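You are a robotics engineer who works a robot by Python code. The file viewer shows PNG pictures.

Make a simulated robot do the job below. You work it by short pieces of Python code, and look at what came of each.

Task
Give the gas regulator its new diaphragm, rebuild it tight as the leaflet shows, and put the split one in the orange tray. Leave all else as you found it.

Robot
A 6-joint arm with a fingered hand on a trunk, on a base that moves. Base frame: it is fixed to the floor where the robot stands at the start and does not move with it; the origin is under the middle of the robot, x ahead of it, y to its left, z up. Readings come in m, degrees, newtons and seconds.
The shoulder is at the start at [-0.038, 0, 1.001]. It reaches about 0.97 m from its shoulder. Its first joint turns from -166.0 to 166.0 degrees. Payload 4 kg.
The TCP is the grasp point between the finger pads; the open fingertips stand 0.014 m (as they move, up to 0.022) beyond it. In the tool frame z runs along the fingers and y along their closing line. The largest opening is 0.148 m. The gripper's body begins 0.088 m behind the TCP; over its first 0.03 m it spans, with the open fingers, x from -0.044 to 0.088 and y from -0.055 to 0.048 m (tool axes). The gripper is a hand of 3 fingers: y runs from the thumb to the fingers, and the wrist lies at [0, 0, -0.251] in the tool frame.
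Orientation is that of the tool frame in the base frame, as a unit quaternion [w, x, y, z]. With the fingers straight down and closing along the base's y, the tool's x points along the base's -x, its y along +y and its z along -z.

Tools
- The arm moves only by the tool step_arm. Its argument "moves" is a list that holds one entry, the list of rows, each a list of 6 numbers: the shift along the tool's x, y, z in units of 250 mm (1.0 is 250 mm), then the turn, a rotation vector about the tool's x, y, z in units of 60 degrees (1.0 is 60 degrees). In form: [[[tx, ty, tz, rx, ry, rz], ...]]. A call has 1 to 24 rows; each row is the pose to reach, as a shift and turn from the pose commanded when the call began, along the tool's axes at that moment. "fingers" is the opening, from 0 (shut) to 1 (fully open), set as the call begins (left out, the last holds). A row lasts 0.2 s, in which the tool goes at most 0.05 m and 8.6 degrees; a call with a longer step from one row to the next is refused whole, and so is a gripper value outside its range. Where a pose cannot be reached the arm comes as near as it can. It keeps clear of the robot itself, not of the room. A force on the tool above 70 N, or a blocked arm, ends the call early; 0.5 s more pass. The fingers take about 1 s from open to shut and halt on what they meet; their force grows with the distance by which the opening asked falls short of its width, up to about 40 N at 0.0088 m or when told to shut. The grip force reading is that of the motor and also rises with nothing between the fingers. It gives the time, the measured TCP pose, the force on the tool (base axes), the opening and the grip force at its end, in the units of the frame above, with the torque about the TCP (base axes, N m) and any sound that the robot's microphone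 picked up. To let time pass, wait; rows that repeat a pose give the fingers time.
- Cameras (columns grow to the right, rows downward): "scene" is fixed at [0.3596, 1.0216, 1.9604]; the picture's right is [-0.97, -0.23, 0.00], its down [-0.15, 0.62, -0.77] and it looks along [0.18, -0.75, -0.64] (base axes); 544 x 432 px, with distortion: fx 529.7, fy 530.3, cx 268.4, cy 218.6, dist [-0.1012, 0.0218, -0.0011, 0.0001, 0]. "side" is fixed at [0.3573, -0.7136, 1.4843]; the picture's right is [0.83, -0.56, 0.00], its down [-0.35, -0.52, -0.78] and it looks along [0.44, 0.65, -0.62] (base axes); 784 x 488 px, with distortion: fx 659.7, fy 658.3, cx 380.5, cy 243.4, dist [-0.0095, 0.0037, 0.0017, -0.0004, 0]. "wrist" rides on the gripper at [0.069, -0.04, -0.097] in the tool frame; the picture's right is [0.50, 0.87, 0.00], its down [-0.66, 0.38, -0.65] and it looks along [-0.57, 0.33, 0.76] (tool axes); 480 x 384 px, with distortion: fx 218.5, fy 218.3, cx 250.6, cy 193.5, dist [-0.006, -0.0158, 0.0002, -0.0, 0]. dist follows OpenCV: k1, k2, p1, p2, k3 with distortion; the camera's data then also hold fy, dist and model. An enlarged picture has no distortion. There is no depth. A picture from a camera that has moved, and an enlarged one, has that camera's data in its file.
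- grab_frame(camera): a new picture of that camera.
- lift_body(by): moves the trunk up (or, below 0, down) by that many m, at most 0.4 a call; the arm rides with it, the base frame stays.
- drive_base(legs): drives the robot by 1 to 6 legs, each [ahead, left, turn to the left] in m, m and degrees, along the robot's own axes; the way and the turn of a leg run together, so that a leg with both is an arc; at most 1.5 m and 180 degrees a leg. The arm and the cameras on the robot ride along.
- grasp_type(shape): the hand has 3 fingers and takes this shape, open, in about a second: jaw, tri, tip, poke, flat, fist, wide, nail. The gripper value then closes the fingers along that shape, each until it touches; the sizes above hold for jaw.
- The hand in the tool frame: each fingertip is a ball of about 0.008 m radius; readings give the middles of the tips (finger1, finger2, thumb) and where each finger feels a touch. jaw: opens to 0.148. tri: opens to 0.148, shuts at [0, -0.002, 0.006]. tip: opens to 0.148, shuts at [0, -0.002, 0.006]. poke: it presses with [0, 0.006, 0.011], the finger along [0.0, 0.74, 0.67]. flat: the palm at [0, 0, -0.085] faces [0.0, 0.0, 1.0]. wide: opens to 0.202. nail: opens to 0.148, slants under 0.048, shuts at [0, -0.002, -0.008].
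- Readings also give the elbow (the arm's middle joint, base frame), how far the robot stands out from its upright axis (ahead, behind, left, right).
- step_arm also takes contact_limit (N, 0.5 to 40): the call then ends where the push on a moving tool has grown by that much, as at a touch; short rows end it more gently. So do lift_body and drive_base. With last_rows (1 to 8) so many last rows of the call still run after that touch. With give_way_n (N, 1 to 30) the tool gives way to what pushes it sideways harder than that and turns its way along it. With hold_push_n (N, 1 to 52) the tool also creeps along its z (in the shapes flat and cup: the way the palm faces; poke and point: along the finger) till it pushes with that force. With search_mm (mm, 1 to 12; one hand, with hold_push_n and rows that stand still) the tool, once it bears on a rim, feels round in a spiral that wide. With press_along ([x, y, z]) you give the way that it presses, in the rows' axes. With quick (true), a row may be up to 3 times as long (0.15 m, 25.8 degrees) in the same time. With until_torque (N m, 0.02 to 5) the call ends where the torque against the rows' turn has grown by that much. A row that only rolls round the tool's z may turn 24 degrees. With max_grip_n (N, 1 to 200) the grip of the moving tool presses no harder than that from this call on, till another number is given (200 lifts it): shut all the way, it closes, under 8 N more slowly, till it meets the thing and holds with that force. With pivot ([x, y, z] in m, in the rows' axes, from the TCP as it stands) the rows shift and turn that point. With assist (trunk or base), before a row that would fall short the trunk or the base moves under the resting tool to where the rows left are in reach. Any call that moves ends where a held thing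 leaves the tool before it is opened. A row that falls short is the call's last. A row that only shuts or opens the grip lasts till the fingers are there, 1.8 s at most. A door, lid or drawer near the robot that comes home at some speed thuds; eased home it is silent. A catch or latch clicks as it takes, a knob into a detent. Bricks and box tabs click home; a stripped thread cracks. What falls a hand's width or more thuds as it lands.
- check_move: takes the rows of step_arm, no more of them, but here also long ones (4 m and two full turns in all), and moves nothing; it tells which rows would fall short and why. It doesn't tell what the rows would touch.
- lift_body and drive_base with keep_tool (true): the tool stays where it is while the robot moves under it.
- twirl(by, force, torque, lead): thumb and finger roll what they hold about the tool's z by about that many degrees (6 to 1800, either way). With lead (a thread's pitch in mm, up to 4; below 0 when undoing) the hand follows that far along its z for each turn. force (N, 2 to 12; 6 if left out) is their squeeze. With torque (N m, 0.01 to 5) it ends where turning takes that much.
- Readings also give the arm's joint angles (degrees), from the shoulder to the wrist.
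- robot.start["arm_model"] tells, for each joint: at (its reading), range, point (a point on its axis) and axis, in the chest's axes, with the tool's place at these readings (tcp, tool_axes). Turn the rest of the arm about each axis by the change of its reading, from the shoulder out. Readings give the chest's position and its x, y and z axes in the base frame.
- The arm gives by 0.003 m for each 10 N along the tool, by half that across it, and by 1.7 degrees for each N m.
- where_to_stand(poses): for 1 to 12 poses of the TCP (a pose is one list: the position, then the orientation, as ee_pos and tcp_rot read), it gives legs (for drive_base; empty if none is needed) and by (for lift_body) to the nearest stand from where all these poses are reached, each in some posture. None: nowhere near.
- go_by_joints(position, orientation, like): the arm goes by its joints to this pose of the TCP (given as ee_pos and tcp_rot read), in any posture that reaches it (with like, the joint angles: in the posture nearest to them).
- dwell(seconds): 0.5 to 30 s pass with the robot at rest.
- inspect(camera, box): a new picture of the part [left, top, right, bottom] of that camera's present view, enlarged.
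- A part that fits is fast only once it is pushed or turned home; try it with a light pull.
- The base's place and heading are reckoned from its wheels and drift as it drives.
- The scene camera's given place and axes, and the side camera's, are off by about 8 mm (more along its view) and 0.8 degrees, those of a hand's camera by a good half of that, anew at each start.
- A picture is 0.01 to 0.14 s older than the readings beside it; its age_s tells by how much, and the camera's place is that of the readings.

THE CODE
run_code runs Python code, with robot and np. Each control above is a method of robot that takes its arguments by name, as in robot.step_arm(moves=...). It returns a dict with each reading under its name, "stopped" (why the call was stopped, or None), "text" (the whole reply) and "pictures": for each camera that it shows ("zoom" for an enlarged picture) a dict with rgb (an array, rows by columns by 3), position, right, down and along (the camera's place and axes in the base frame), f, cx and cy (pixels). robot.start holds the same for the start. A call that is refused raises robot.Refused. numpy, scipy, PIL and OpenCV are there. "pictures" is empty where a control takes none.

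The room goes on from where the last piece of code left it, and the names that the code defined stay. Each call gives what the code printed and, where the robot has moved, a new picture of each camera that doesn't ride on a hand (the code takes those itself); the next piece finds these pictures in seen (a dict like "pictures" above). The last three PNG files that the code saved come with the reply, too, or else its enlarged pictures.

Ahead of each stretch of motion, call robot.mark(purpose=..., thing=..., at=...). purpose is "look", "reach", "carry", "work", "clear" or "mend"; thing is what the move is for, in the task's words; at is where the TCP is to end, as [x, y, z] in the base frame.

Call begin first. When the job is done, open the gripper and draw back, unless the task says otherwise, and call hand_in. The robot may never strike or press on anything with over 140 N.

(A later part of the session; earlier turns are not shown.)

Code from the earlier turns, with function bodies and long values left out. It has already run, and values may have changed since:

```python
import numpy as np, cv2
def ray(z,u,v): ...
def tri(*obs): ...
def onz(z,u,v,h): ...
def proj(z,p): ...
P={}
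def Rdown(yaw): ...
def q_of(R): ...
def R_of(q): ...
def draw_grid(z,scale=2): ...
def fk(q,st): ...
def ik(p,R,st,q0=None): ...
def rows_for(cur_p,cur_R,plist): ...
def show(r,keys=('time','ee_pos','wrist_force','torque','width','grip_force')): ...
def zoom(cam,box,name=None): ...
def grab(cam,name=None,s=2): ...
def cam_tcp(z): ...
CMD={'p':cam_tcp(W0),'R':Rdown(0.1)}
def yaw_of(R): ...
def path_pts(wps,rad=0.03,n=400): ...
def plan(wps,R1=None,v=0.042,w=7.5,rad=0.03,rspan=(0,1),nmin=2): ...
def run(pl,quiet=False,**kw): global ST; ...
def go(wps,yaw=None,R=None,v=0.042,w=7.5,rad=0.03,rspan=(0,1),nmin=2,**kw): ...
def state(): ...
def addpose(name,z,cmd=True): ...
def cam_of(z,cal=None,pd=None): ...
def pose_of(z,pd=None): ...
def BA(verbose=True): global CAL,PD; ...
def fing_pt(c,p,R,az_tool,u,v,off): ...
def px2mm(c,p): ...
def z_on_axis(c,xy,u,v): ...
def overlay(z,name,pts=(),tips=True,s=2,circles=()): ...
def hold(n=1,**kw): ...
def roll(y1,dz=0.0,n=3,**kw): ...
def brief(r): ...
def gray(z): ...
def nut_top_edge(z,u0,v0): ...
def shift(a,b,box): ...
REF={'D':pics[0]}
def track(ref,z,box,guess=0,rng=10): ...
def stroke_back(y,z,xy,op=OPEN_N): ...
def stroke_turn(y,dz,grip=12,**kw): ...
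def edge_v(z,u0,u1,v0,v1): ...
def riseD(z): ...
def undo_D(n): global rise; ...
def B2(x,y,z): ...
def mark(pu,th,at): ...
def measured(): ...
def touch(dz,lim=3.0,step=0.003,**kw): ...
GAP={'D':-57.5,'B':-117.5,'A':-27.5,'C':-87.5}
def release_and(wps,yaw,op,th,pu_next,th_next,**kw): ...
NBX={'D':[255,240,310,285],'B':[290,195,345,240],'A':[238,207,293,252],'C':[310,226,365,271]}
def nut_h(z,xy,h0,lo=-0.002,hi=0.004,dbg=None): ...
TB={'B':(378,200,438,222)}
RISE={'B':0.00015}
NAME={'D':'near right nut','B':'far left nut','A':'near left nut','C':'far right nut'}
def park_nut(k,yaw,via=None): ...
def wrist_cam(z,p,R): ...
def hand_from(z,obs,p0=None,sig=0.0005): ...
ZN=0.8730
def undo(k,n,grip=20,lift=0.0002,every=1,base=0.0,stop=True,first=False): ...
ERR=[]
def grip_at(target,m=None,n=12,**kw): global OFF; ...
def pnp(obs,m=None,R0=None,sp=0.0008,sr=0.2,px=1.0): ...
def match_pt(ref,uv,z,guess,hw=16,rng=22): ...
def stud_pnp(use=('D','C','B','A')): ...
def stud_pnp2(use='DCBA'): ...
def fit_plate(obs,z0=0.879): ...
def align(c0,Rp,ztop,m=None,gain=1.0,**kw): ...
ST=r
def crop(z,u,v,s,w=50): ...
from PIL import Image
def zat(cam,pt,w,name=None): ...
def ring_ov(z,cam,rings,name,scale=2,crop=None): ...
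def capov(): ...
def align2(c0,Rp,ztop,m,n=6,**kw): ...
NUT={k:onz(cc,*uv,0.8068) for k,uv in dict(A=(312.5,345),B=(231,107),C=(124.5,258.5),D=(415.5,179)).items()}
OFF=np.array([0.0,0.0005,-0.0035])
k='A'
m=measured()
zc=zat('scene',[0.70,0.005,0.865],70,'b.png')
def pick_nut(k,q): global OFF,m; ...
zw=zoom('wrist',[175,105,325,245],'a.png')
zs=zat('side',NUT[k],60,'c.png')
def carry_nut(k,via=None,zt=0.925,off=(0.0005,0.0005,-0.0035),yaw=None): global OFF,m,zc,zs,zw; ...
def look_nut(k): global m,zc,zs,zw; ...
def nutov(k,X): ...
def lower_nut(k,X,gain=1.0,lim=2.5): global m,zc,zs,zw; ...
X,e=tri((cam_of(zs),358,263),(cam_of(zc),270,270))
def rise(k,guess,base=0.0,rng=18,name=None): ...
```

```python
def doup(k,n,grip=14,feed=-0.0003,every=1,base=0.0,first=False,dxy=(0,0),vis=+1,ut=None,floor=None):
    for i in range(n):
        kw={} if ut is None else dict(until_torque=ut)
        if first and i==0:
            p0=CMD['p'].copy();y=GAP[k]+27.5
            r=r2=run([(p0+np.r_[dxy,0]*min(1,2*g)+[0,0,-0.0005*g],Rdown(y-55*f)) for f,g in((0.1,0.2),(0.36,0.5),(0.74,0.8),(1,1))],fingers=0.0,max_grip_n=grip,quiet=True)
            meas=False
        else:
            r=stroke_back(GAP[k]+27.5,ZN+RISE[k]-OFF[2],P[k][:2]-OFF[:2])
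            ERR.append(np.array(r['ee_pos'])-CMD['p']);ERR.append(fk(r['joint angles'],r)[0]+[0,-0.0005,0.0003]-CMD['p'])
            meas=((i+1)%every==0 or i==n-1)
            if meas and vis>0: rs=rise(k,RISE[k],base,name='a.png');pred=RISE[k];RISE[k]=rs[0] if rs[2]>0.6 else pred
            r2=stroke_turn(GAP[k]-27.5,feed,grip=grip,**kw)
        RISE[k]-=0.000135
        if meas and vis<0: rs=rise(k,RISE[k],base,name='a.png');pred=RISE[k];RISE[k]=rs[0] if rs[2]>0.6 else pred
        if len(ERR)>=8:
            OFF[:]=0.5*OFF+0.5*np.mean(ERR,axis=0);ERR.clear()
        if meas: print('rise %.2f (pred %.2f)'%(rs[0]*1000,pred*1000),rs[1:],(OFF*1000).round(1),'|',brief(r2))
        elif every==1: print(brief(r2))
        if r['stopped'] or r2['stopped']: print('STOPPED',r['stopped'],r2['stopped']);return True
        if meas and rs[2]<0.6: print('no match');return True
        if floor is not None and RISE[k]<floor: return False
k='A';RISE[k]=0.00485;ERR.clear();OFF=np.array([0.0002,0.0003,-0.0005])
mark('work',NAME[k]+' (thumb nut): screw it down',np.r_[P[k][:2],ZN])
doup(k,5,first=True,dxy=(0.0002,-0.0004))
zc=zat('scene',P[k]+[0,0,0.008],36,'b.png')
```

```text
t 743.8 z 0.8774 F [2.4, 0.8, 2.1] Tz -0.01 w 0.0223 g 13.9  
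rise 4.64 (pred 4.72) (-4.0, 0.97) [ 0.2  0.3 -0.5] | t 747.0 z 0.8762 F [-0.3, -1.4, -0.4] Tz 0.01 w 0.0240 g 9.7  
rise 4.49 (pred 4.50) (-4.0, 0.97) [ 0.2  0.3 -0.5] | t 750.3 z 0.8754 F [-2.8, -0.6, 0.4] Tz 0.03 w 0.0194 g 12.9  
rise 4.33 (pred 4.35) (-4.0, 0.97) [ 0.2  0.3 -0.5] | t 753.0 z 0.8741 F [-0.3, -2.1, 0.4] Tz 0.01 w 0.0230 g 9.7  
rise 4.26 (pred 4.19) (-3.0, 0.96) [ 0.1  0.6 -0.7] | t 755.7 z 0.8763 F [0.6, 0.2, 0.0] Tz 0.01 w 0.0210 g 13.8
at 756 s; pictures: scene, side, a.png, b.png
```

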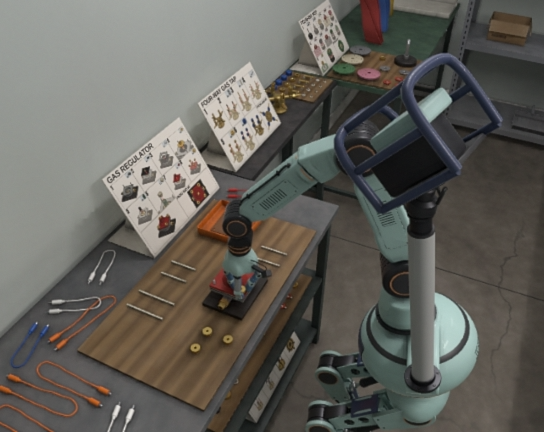

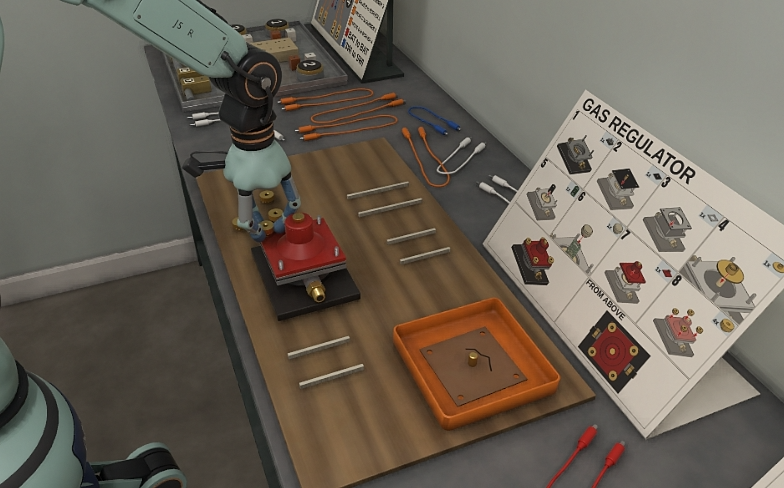

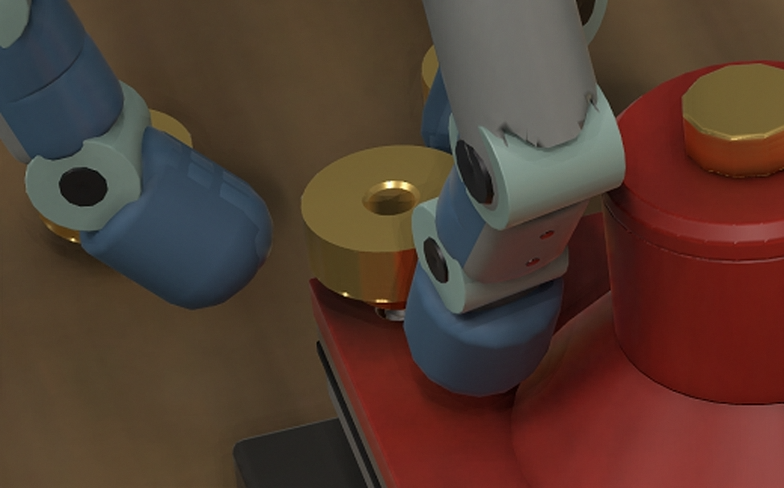

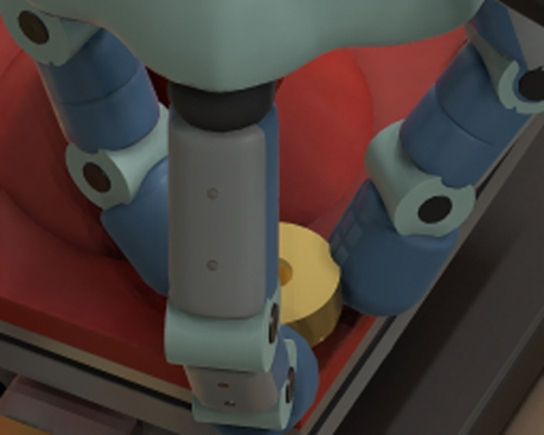

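```python
ZN=0.8735
doup(k,28,grip=16,feed=-0.00015,every=4,floor=0.0005)
print(RISE[k])
```

```text
rise 3.70 (pred 3.72) (-3.0, 0.95) [ 0.1  0.3 -0.9] | t 767.2 z 0.8755 F [0.0, 0.3, -3.2] Tz 0.02 w 0.0216 g 11.9  
rise 3.08 (pred 3.16) (-3.0, 0.95) [ 0.   0.2 -1. ] | t 779.8 z 0.8737 F [-0.3, 0.1, -0.1] Tz 0.01 w 0.0221 g 16.1  
rise 2.62 (pred 2.54) (-2.0, 0.94) [ 0.1  0.2 -0.8] | t 791.7 z 0.8756 F [2.5, 1.4, -0.6] Tz 0.04 w 0.0219 g 15.7  
rise 2.11 (pred 2.08) (-2.0, 0.95) [-0.1  0.4 -0.8] | t 802.5 z 0.8732 F [-1.9, -0.1, 0.6] Tz 0.03 w 0.0217 g 14.4  
rise 1.62 (pred 1.57) (-2.0, 0.95) [ 0.1  0.5 -0.7] | t 814.0 z 0.8740 F [-2.1, -1.5, -2.3] Tz 0.01 w 0.0224 g 16.3  
rise 1.08 (pred 1.08) (-1.0, 0.95) [ 0.   0.3 -0.4] | t 825.3 z 0.8735 F [-0.7, 1.7, -0.7] Tz 0.02 w 0.0216 g 15.9  
rise 0.49 (pred 0.54) (0.0, 0.94) [ 0.3  0.3 -0. ] | t 837.6 z 0.8744 F [-0.5, 0.4, 0.5] Tz 0.03 w 0.0220 g 11.5  
0.000357923886903889
at 838 s; pictures: scene, side, a.png
```

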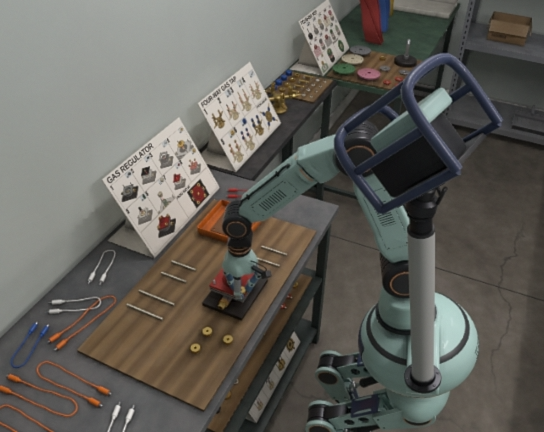

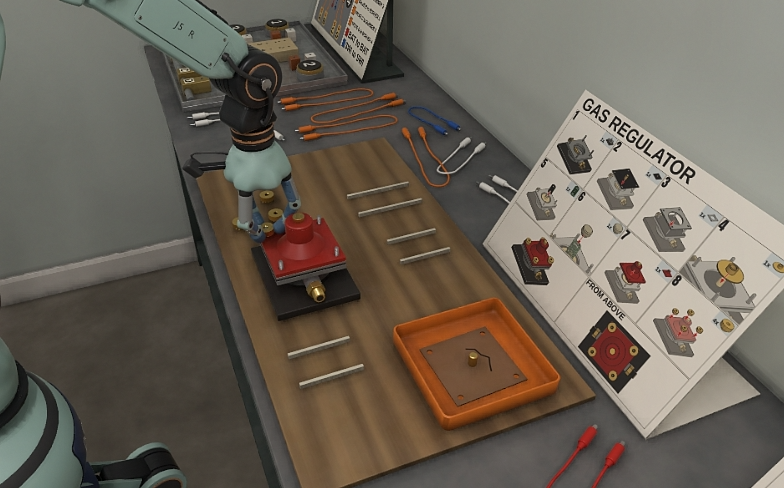

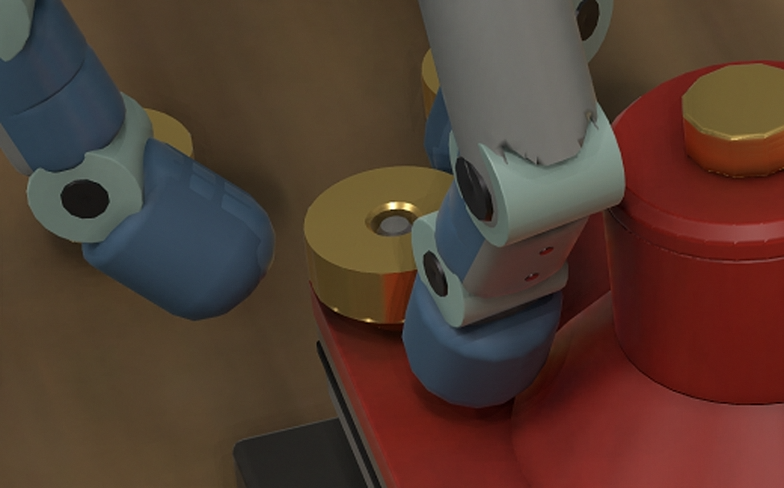

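```python
def tight_stroke(k,ut=0.2,grip=30,base=0.0,vis=+1):
    r=stroke_back(GAP[k]+27.5,ZN+max(RISE[k],0)-OFF[2],P[k][:2]-OFF[:2])
    if vis>0: rs=rise(k,RISE[k],base,name='a.png');RISE[k]=rs[0] if rs[2]>0.6 else RISE[k]
    y0=GAP[k]+27.5;p0=CMD['p'].copy()
    r2=run([(p0+[0,0,-0.0001*a/55],Rdown(y0-a)) for a in (0.6,1.5,3,12,23,34,45,55)],fingers=0.0,max_grip_n=grip,until_torque=ut,quiet=True)
    y=yaw_of(R_of(r2['tcp_rot']))
    if r2['stopped']: CMD['R']=Rdown(y)
    RISE[k]-=0.000135*(y0-y)/55
    if vis<0: rs=rise(k,RISE[k],base,name='a.png');RISE[k]=rs[0] if rs[2]>0.6 else RISE[k]
    print('rise %.2f'%(rs[0]*1000),rs[1:],'turned %.1f'%(y0-y),'|',brief(r2),r2['stopped'],[l for l in r2['text'].split('\n') if 'sound' in l.lower() or 'hear' in l.lower()])
    return r2
for i in range(4):
    r=tight_stroke(k)
    if r['stopped'] or abs(r['torque'][2])>0.12: break
print(r['text'])
zs=zoom('side',NBX[k],'b.png')
```

```text
rise 0.31 (-1.0, 0.95) turned 55.0 | t 841.1 z 0.8738 F [-1.6, 1.4, 0.2] Tz 0.03 w 0.0217 g 24.3   None []
rise 0.15 (0.0, 0.96) turned 55.1 | t 844.3 z 0.8721 F [-2.1, -2.2, 0.1] Tz 0.02 w 0.0205 g 29.4   None []
rise 0.00 (0.0, 0.98) turned 54.9 | t 847.9 z 0.8728 F [-0.8, -0.6, -0.4] Tz 0.02 w 0.0221 g 30.0   None []
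rise -0.15 (-1.0, 0.96) turned 55.0 | t 852.0 z 0.8727 F [-0.4, -1.3, 0.2] Tz 0.12 w 0.0215 g 30.2   None []
time: 852.0
ee_pos: [0.6669, 0.0574, 0.8727]
tcp_rot: [-0.001, 0.462, 0.887, 0.001]
wrist_force: [-0.4, -1.3, 0.2]
torque: [-0.03, 0.03, 0.12]
width: 0.0215
grip_force: 30.2
shape: tip
fingertips: [[0.0154, 0.0088, 0.0052], [-0.0147, 0.0099, 0.0052], [-0.0003, -0.016, 0.0049]]
touch: [[0.0122, 0.006, 0.0047], [-0.0111, 0.0085, 0.0051], [0.0005, -0.0118, 0.0053]]
joint angles: [-8.0, 7.6, 0.0, 116.7, -2.0, 44.6, -25.7]
elbow: [0.4058, 0.0127, 1.3468]
joints allow a turn about the tool's z of: [190.0, -140.0]
trunk travel left (down, up): [-0.15, 0.167]
robot x, y, heading: [0.2837, -0.0001, -0.1]
stands out: [0.443, 0.316, 0.356, 0.26]
chest position: [0.2159, 0.0003, 1.0075]
chest axes: [[0.9806, 0.0013, -0.196], [-0.0013, 1.0, 0.0001], [0.196, 0.0002, 0.9806]]
at 852 s; pictures: scene, side, a.png, b.png
```

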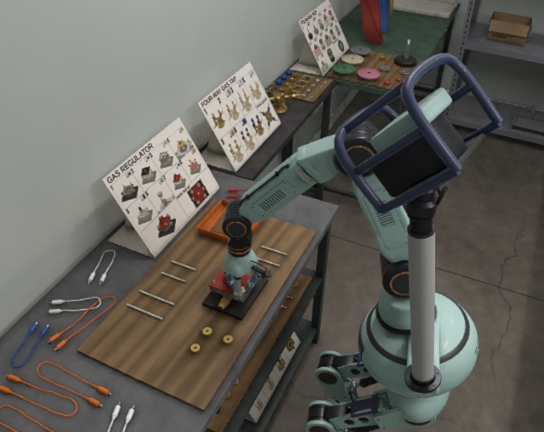

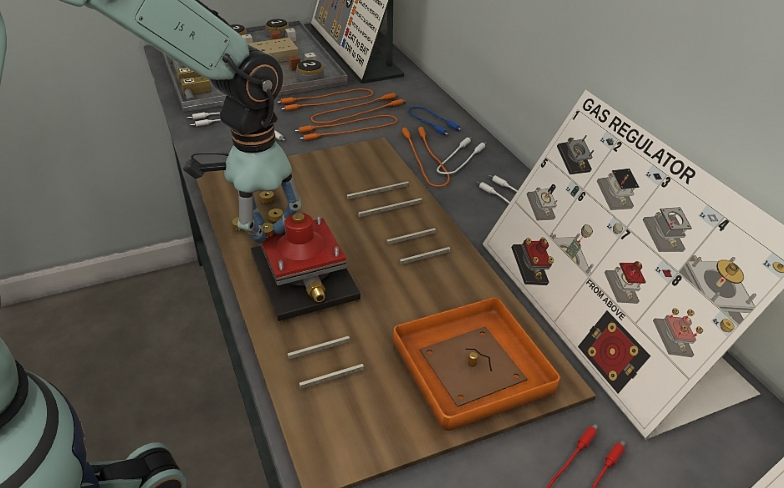

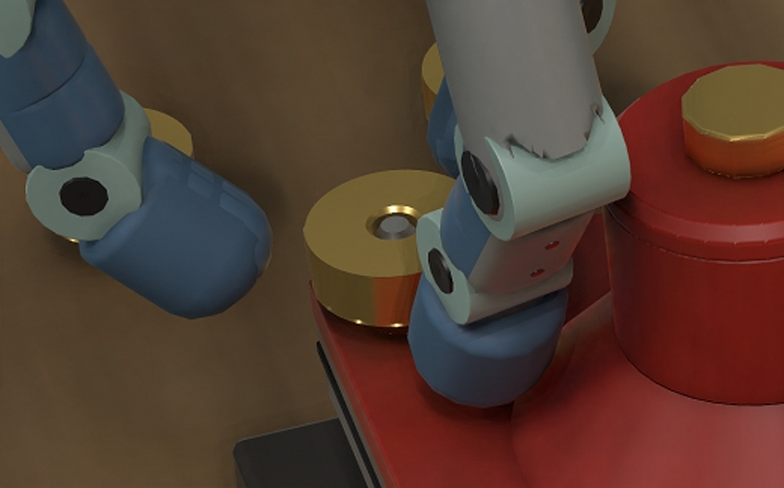

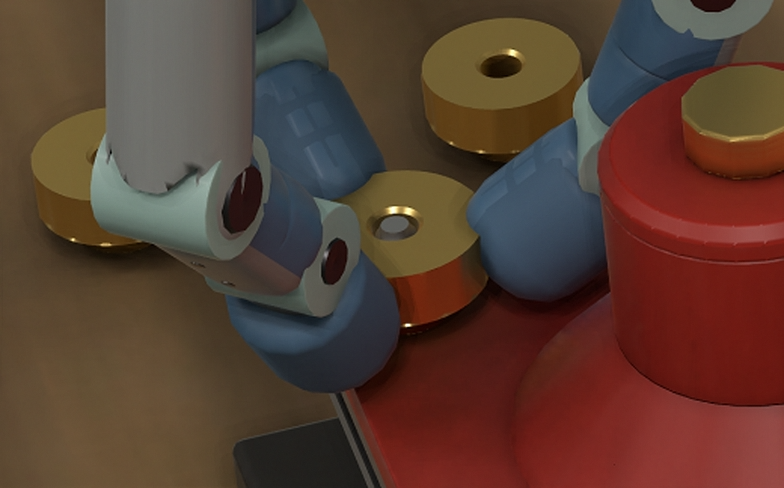

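```python
zs0=zat('side',[0.70,0.005,0.84],150)
r=tight_stroke(k,ut=0.22,grip=35)
print(r['text'])
zs=zoom('side',NBX[k],'b.png');zs1=zat('side',[0.70,0.005,0.84],150,'c.png')
```

```text
rise -0.17 (0.0, 0.97) turned 54.7 | t 855.3 z 0.8711 F [0.2, -3.5, 1.8] Tz 0.16 w 0.0224 g 35.2   None []
time: 855.3
ee_pos: [0.6673, 0.0555, 0.8711]
tcp_rot: [0.0, 0.459, 0.888, -0.002]
wrist_force: [0.2, -3.5, 1.8]
torque: [-0.03, 0.02, 0.16]
width: 0.0224
grip_force: 35.2
shape: tip
fingertips: [[0.0162, 0.0042, 0.0041], [-0.0114, 0.0139, 0.0044], [0.0001, -0.016, 0.0041]]
touch: [[0.0132, 0.0029, 0.0034], [-0.0083, 0.0121, 0.0042], [0.0, -0.0119, 0.0049]]
joint angles: [-8.1, 7.8, 0.0, 116.6, -2.4, 44.6, -25.7]
elbow: [0.4029, 0.0147, 1.3403]
joints allow a turn about the tool's z of: [190.0, -140.0]
trunk travel left (down, up): [-0.15, 0.167]
robot x, y, heading: [0.2837, -0.0001, -0.1]
stands out: [0.445, 0.316, 0.356, 0.26]
chest position: [0.216, 0.0001, 1.0075]
chest axes: [[0.9806, 0.0013, -0.1962], [-0.0012, 1.0, 0.0003], [0.1962, 0.0, 0.9806]]
at 855 s; pictures: scene, side, a.png, b.png, c.png
```

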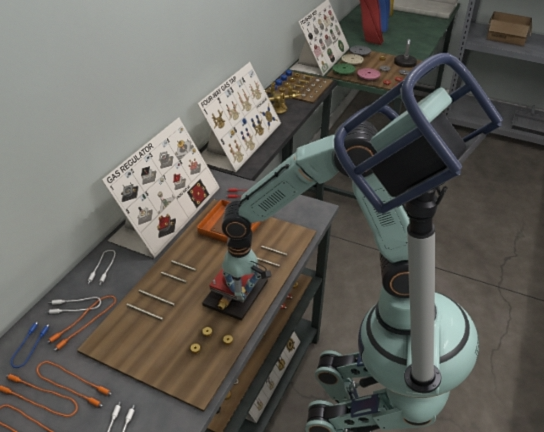

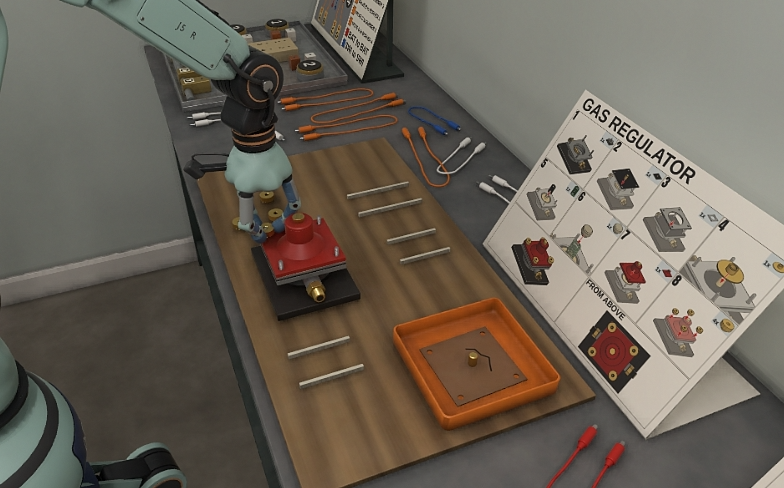

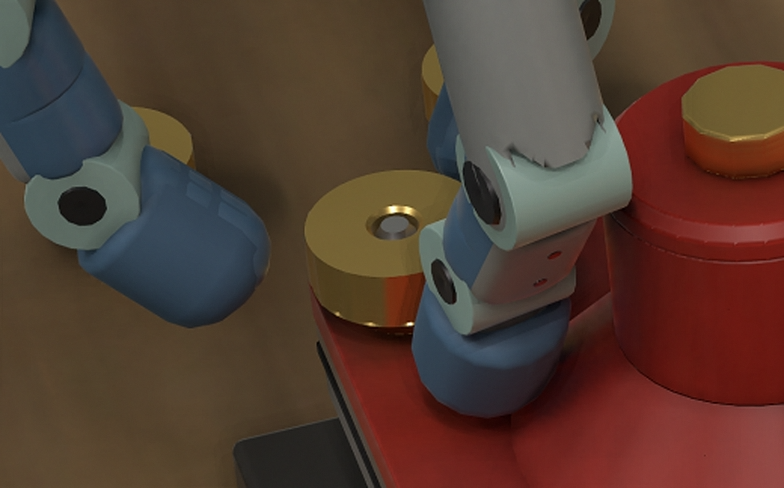

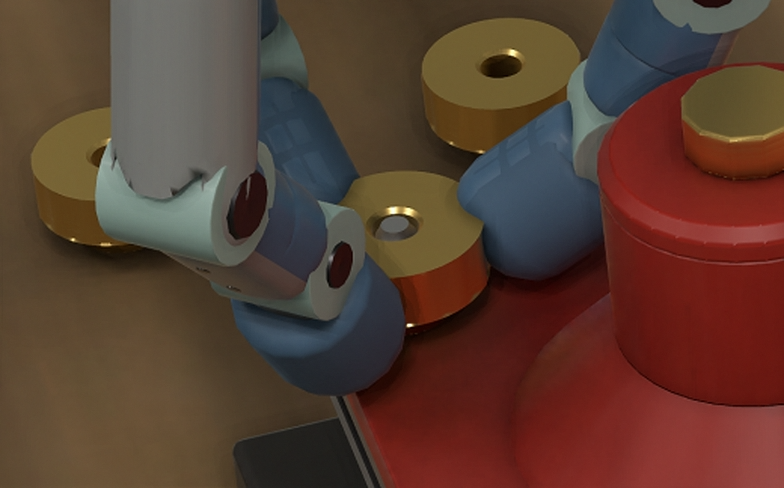

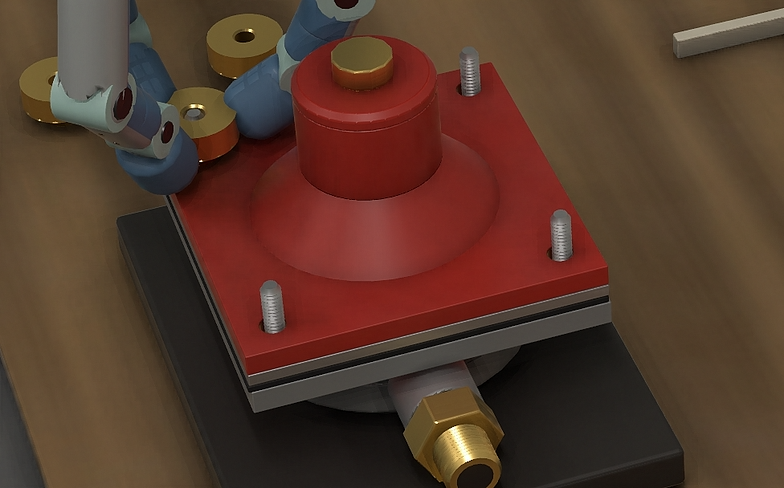

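```python
def reach_nut(kprev,k,yaw,zt=0.93,via=None,off=(0.0005,0.0005,-0.003)):
    global OFF,m,zw
    OFF=np.array(off);p=CMD['p'].copy()
    tgt=np.r_[NUT[k][:2],0.826]-OFF
    mark('clear',NAME[kprev]+' (thumb nut)',p+[0,0,0.05])
    r=run([(p+[0,0,0.0003],CMD['R']),(p+[0,0,0.001],CMD['R']),(p+[0,0,0.004],CMD['R'])],fingers=0.245,quiet=True)
    mark('reach',NAME[k]+' (thumb nut)',np.r_[NUT[k][:2],0.808])
    r=go([[p[0],p[1],zt]]+(via or [])+[[tgt[0],tgt[1]-0.02,zt-0.02],[tgt[0],tgt[1],0.87],tgt],yaw=yaw,rad=0.02,rspan=(0.25,0.85))
    m=measured();print(m,m-CMD['p'])
    zw=zoom('wrist',[175,105,325,245],'a.png')
reach_nut('A','C',0,zt=0.94);k='C'
print(rise('A',0.0,name='b.png'))
zs=zat('side',[0.70,0.005,0.865],125,'c.png')
```

```text
time 860.3 | ee_pos [0.7474, 0.2279, 0.8304] | wrist_force [0.0, -0.2, 1.1] | torque [-0.01, -0.01, 0.01] | width 0.037 | grip_force 0.0 | zyx [-0.   -0.11  0.23] | stopped None
    joints allow a turn about the tool's z of : [230.0, -110.0]
[0.748  0.2281 0.8302] [0.001  0.0011 0.0012]
(np.float64(-0.00021745402691137329), -1.0, 0.98)
at 860 s; pictures: scene, side, a.png, b.png, c.png
```

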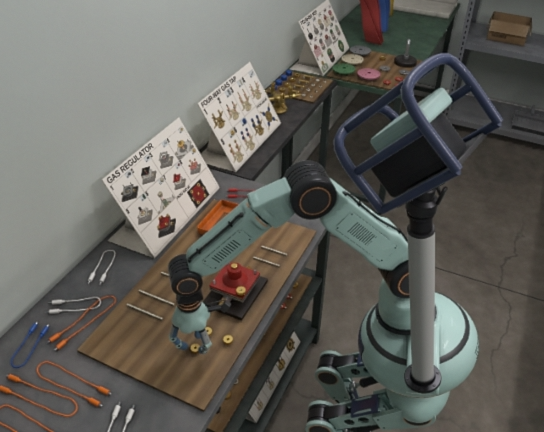

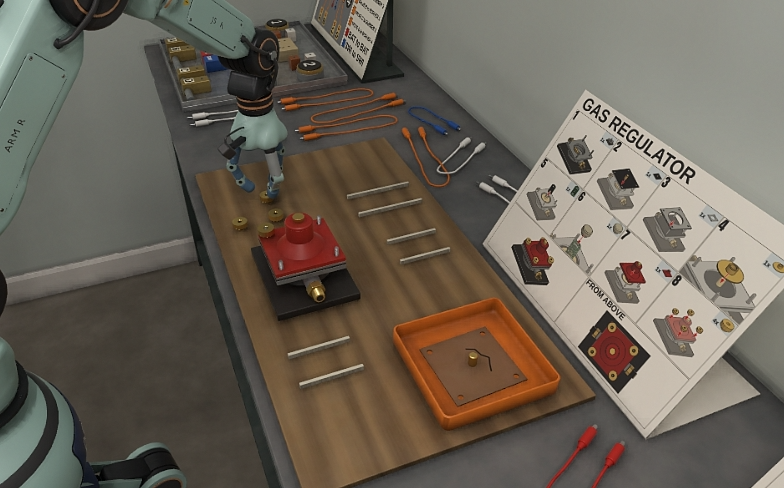

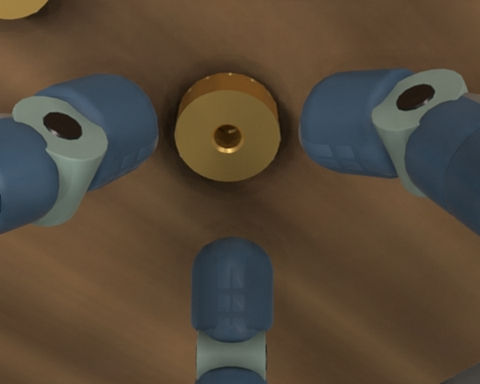

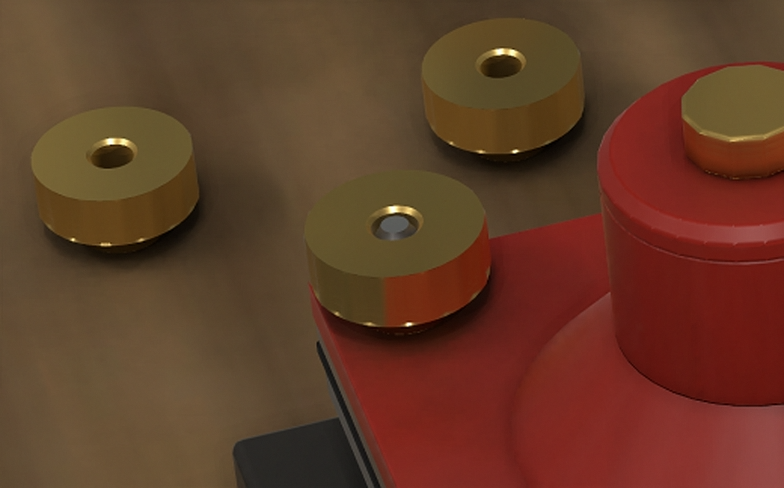

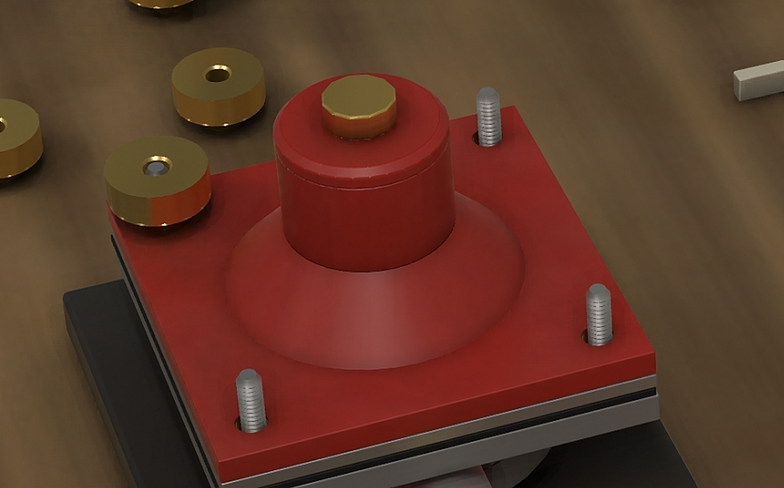

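```python
wc=wrist_cam(zw,m,CMD['R']);q=onz(wc,228,138.5,0.8066);print(q,NUT[k])
pick_nut(k,q)
zw=zoom('wrist',[175,105,325,245],'d.png')
assert ST['grip_force']>5 and all(t is not None for t in ST['touch'])
carry_nut(k,zt=0.952,off=(0.0007,0.0005,0.0))
```

```text
[0.7481 0.2274 0.8066] [0.7475 0.2275 0.8068]
[0.7459 0.2269 0.8078] [-0.0008  0.0006  0.0009] [0.5, -0.3, 0.5]
time 862.7 | ee_pos [0.7476, 0.2273, 0.8079] | wrist_force [-0.8, -0.1, 0.9] | torque [0.01, -0.02, -0.02] | width 0.0199 | grip_force 6.7 | zyx [-0.   -0.11  0.23] | stopped None
    mean force : [0.37, -0.35, 0.25]
    touch : [[0.0117, 0.0057, 0.0064], [-0.0099, 0.0072, 0.0061], [0.0, -0.0134, 0.0059]]
    joints allow a turn about the tool's z of : [230.0, -110.0]
[0.7479 0.2274 0.8078]
time 866.8 | ee_pos [0.7308, -0.0462, 0.8929] | wrist_force [-0.1, -1.0, -0.2] | torque [0.0, 0.01, 0.05] | width 0.021 | grip_force 7.3 | zyx [60.   -0.11  0.2 ] | stopped None
    touch : [[0.011, 0.0063, 0.007], [-0.0111, 0.0059, 0.0058], [-0.0004, -0.0135, 0.0062]]
    joints allow a turn about the tool's z of : [330.0, -10.0]
[ 0.7314 -0.0463  0.8936] [-0.002   0.0001  0.0001]
at 867 s; pictures: scene, side, a.png, b.png, c.png
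```

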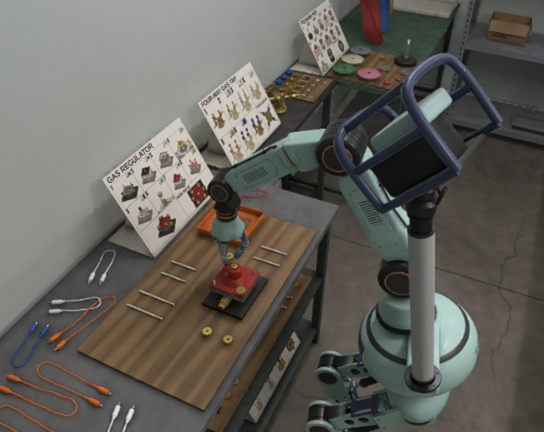

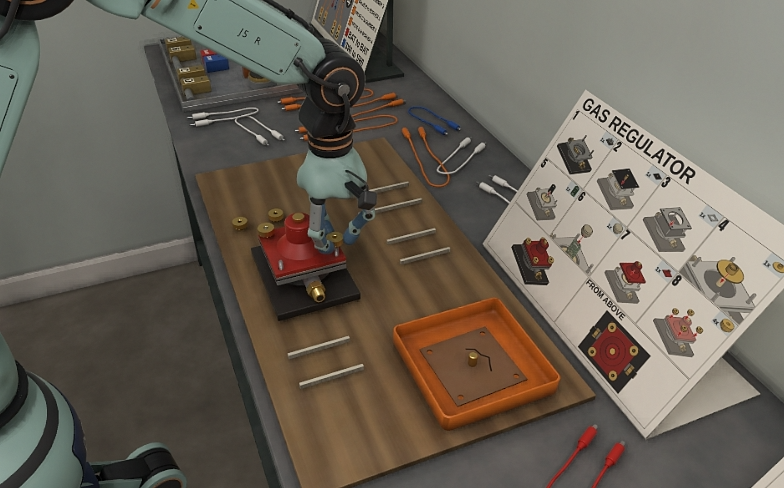

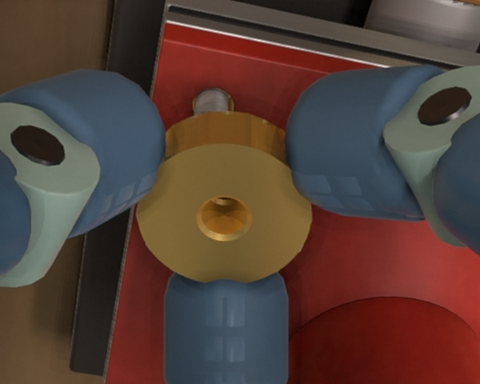

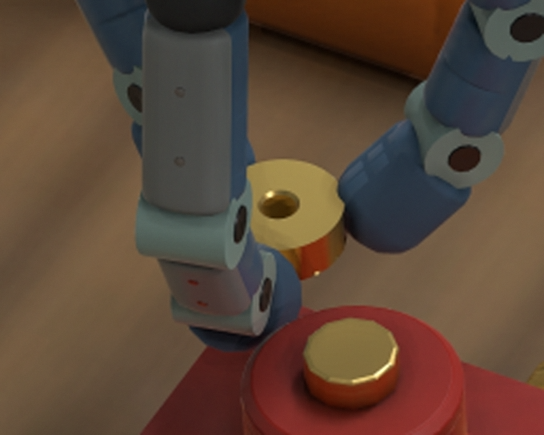

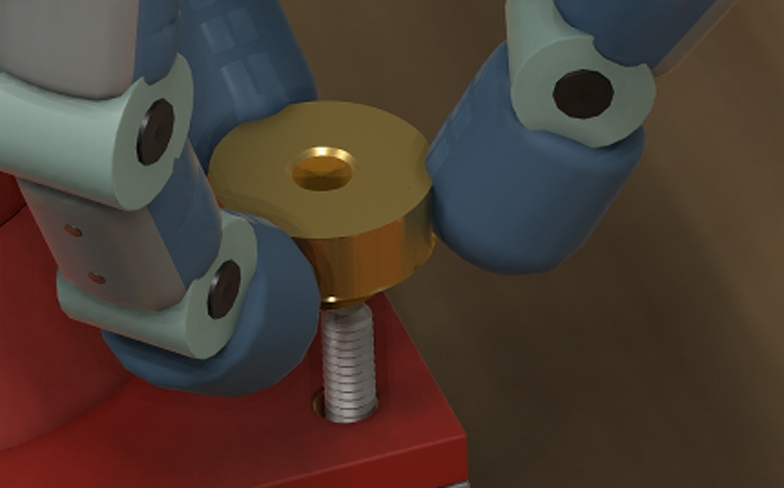

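```python
X,e=tri((cam_of(zs),323.5,168.5),(cam_of(zc),278.5,204));print(X,e,(X-P[k])*1000,(m-X)*1000)
print(onz(wrist_cam(zw,m,CMD['R']),224,218,X[2]))
nutov(k,X)
```

```text
[ 0.731  -0.0472  0.8926] [0.0, 0.0] [-3.002  -1.2411 21.333 ] [0.3206 0.8615 0.9904]
[ 0.7313 -0.0473  0.8926]
at 867 s; pictures: a.png, b.png
```

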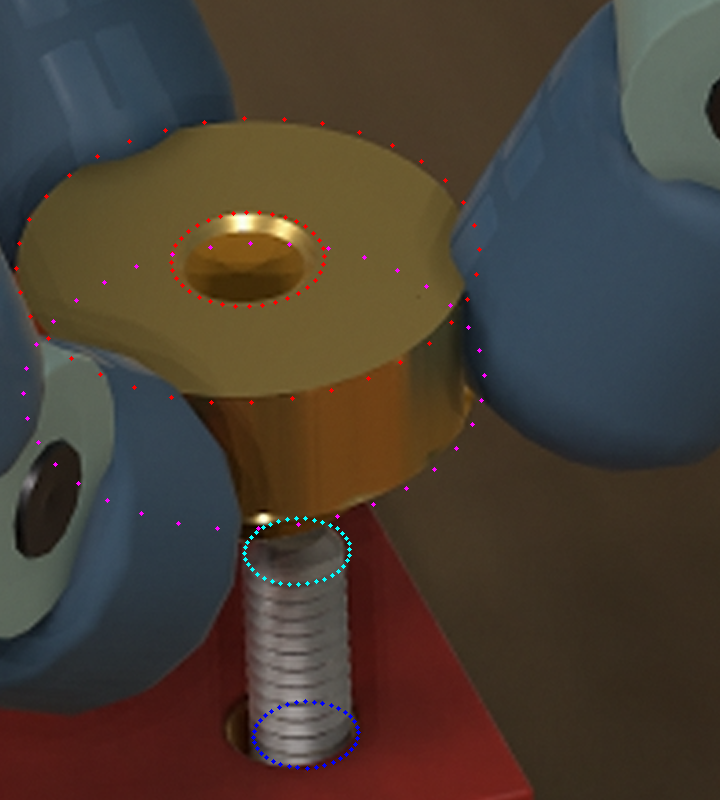

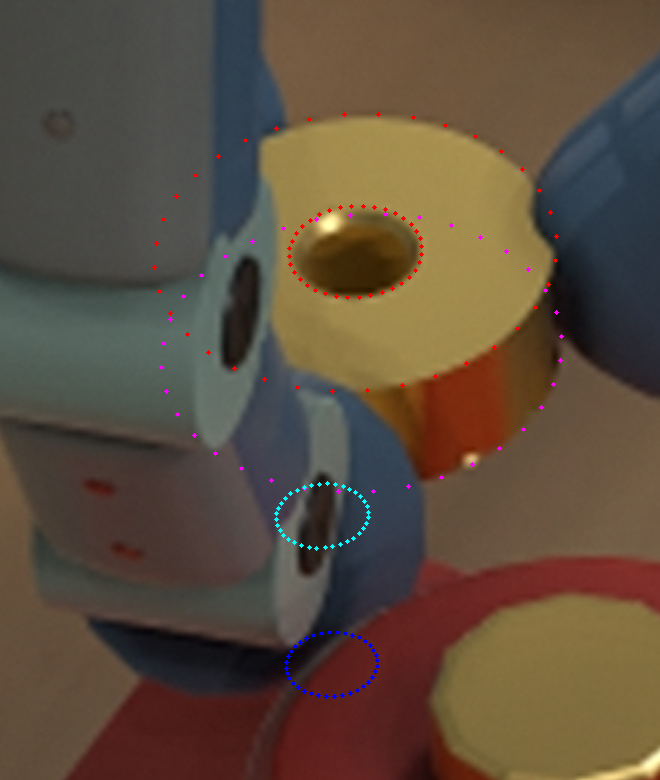

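```python
def centre_nut(k,X,gap=0.002):
    e=(P[k]-X)[:2];dz=min(0,0.8712+0.016+gap-X[2]);p=CMD['p'].copy()
    r=run([(p+[e[0]*0.7,e[1]*0.7,dz*0.3],CMD['R']),(p+[e[0],e[1],dz],CMD['R'])],quiet=True);print(brief(r))
    look_nut(k)
centre_nut(k,X)
```

```text
t 867.7 z 0.8889 F [-0.3, 0.7, -0.7] Tz 0.01 w 0.0210 g 7.4  
[ 0.7356 -0.0456  0.8896] [-0.0008 -0.0004 -0.0004]
at 868 s; pictures: scene, side, a.png, b.png, c.png
```

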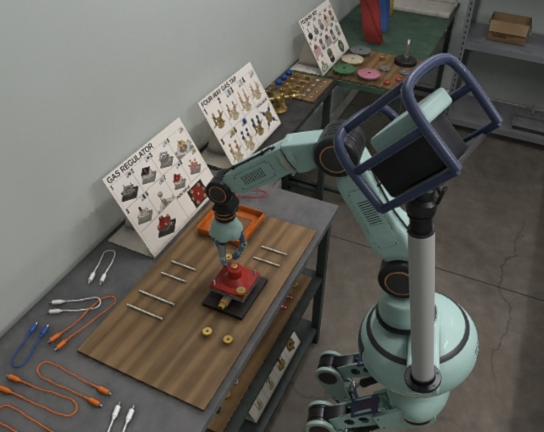

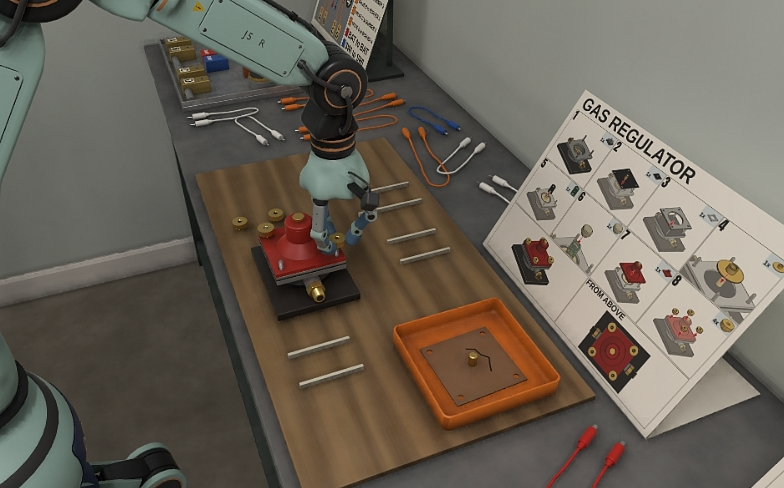

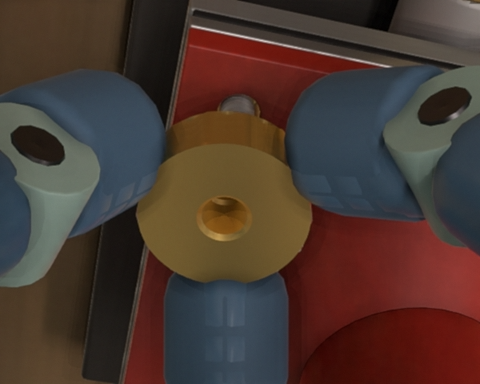

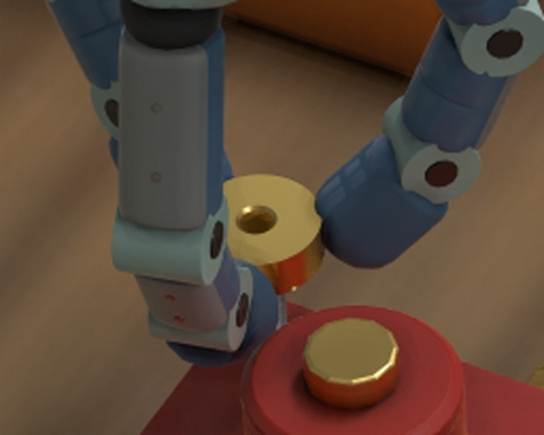

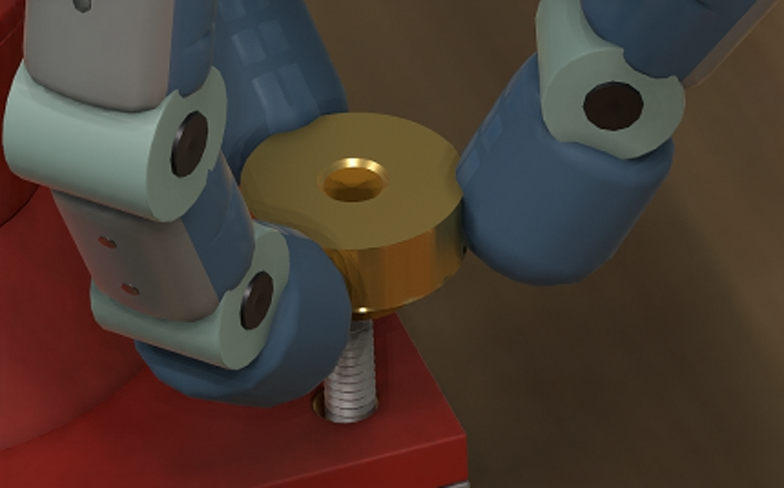

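```python
X,e=tri((cam_of(zs),354,179.5),(cam_of(zc),255.5,219));print(X,e,(X-P[k])*1000,(m-X)*1000)
D_=m-X
e=(P[k]-X)[:2]*0.7;p=CMD['p']+[e[0],e[1],-0.0008]
r=run([(p,CMD['R'])],quiet=True);print(brief(r));look_nut(k);print((m-D_-P[k])*1000)
```

```text
[ 0.7355 -0.0462  0.8885] [0.0, 0.0] [ 1.4999 -0.2263 17.1937] [0.0349 0.5473 1.1555]
t 868.2 z 0.8871 F [-0.2, -0.4, 0.1] Tz -0.04 w 0.0210 g 6.9  
[ 0.7345 -0.0452  0.8874] [-0.0008 -0.0001 -0.0018]
[ 0.456   0.2674 14.9671]
at 868 s; pictures: scene, side, a.png, b.png, c.png
```

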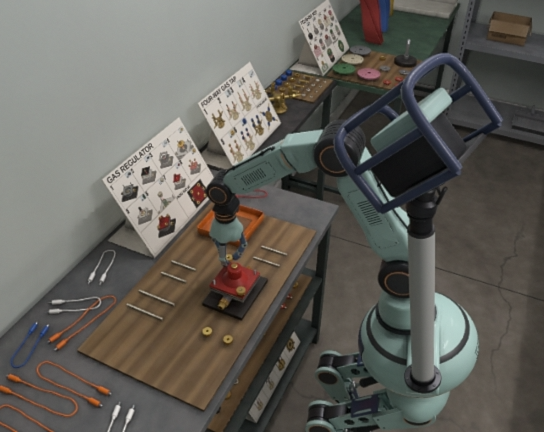

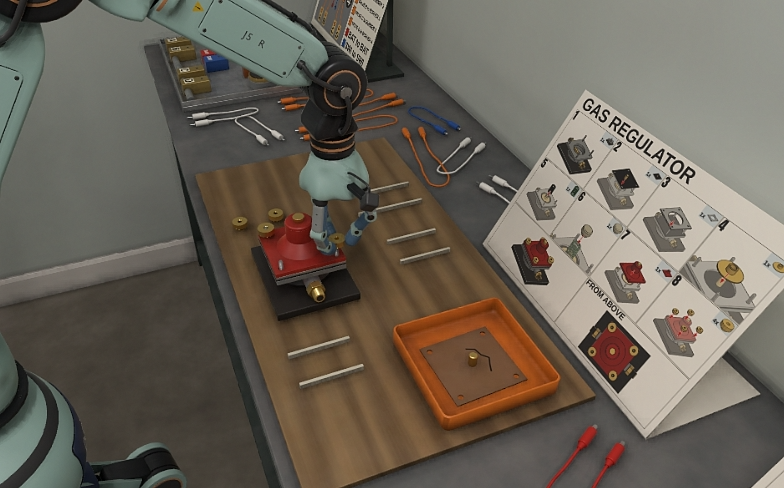

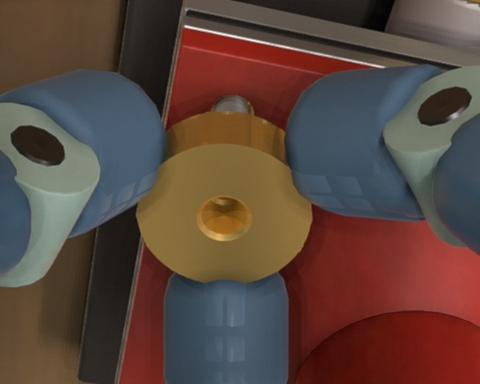

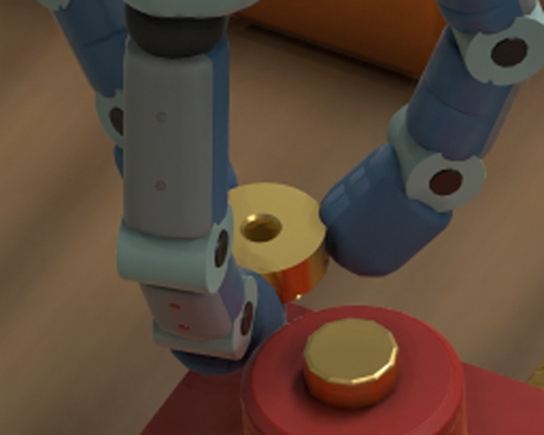

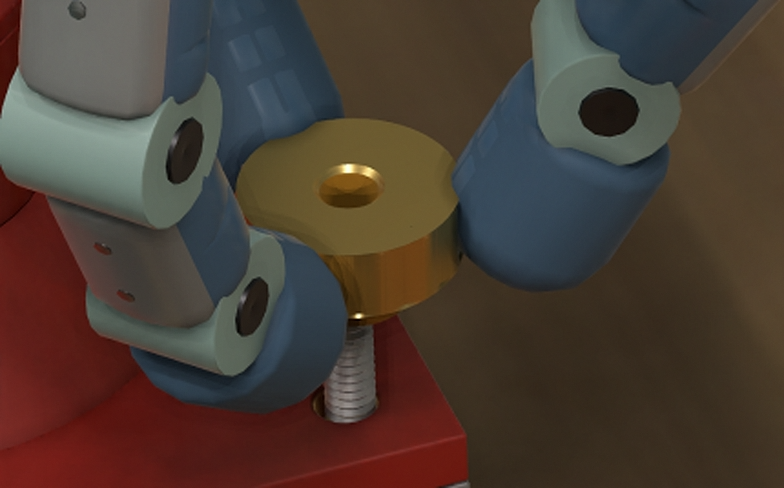

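```python
X,e=tri((cam_of(zs),350.5,185.5),(cam_of(zc),260.5,227.5));print(X,e,(X-P[k])*1000,(m-X)*1000)
r=lower_nut(k,X,gain=0.7)
print(rise(k,0.0048,name='a.png'))
```

```text
[ 0.7349 -0.0457  0.8872] [0.5, 0.5] [ 0.8274  0.2968 15.9142] [-0.3366  0.518   0.2084]
time 870.1 | ee_pos [0.7344, -0.045, 0.8777] | wrist_force [-0.1, -1.1, -1.0] | torque [-0.01, -0.02, 0.01] | width 0.0214 | grip_force 12.0 | zyx [60.   -0.11  0.2 ] | stopped stopped in row 6: the force on the tool changed by as much as was asked; the commanded pose now lies on the row's line, as far along as the tool got
    touch : [[0.0123, 0.0064, 0.005], [-0.0099, 0.0066, 0.0056], [0.0001, -0.0135, 0.0059]]
    joints allow a turn about the tool's z of : [330.0, -10.0]
    stopped in row 6 : the force on the tool changed by as much as was asked; the commanded pose now lies on the row's line, as far along as the tool got
[ 0.7346 -0.0453  0.8778] [-0.0001 -0.      0.0012]
lowered [-0.0771  0.1492  9.6477] nut top 0.8775641006874975
(np.float64(0.004817942859196062), -1.0, 0.91)
at 870 s; pictures: scene, side, b.png, c.png, a.png
```

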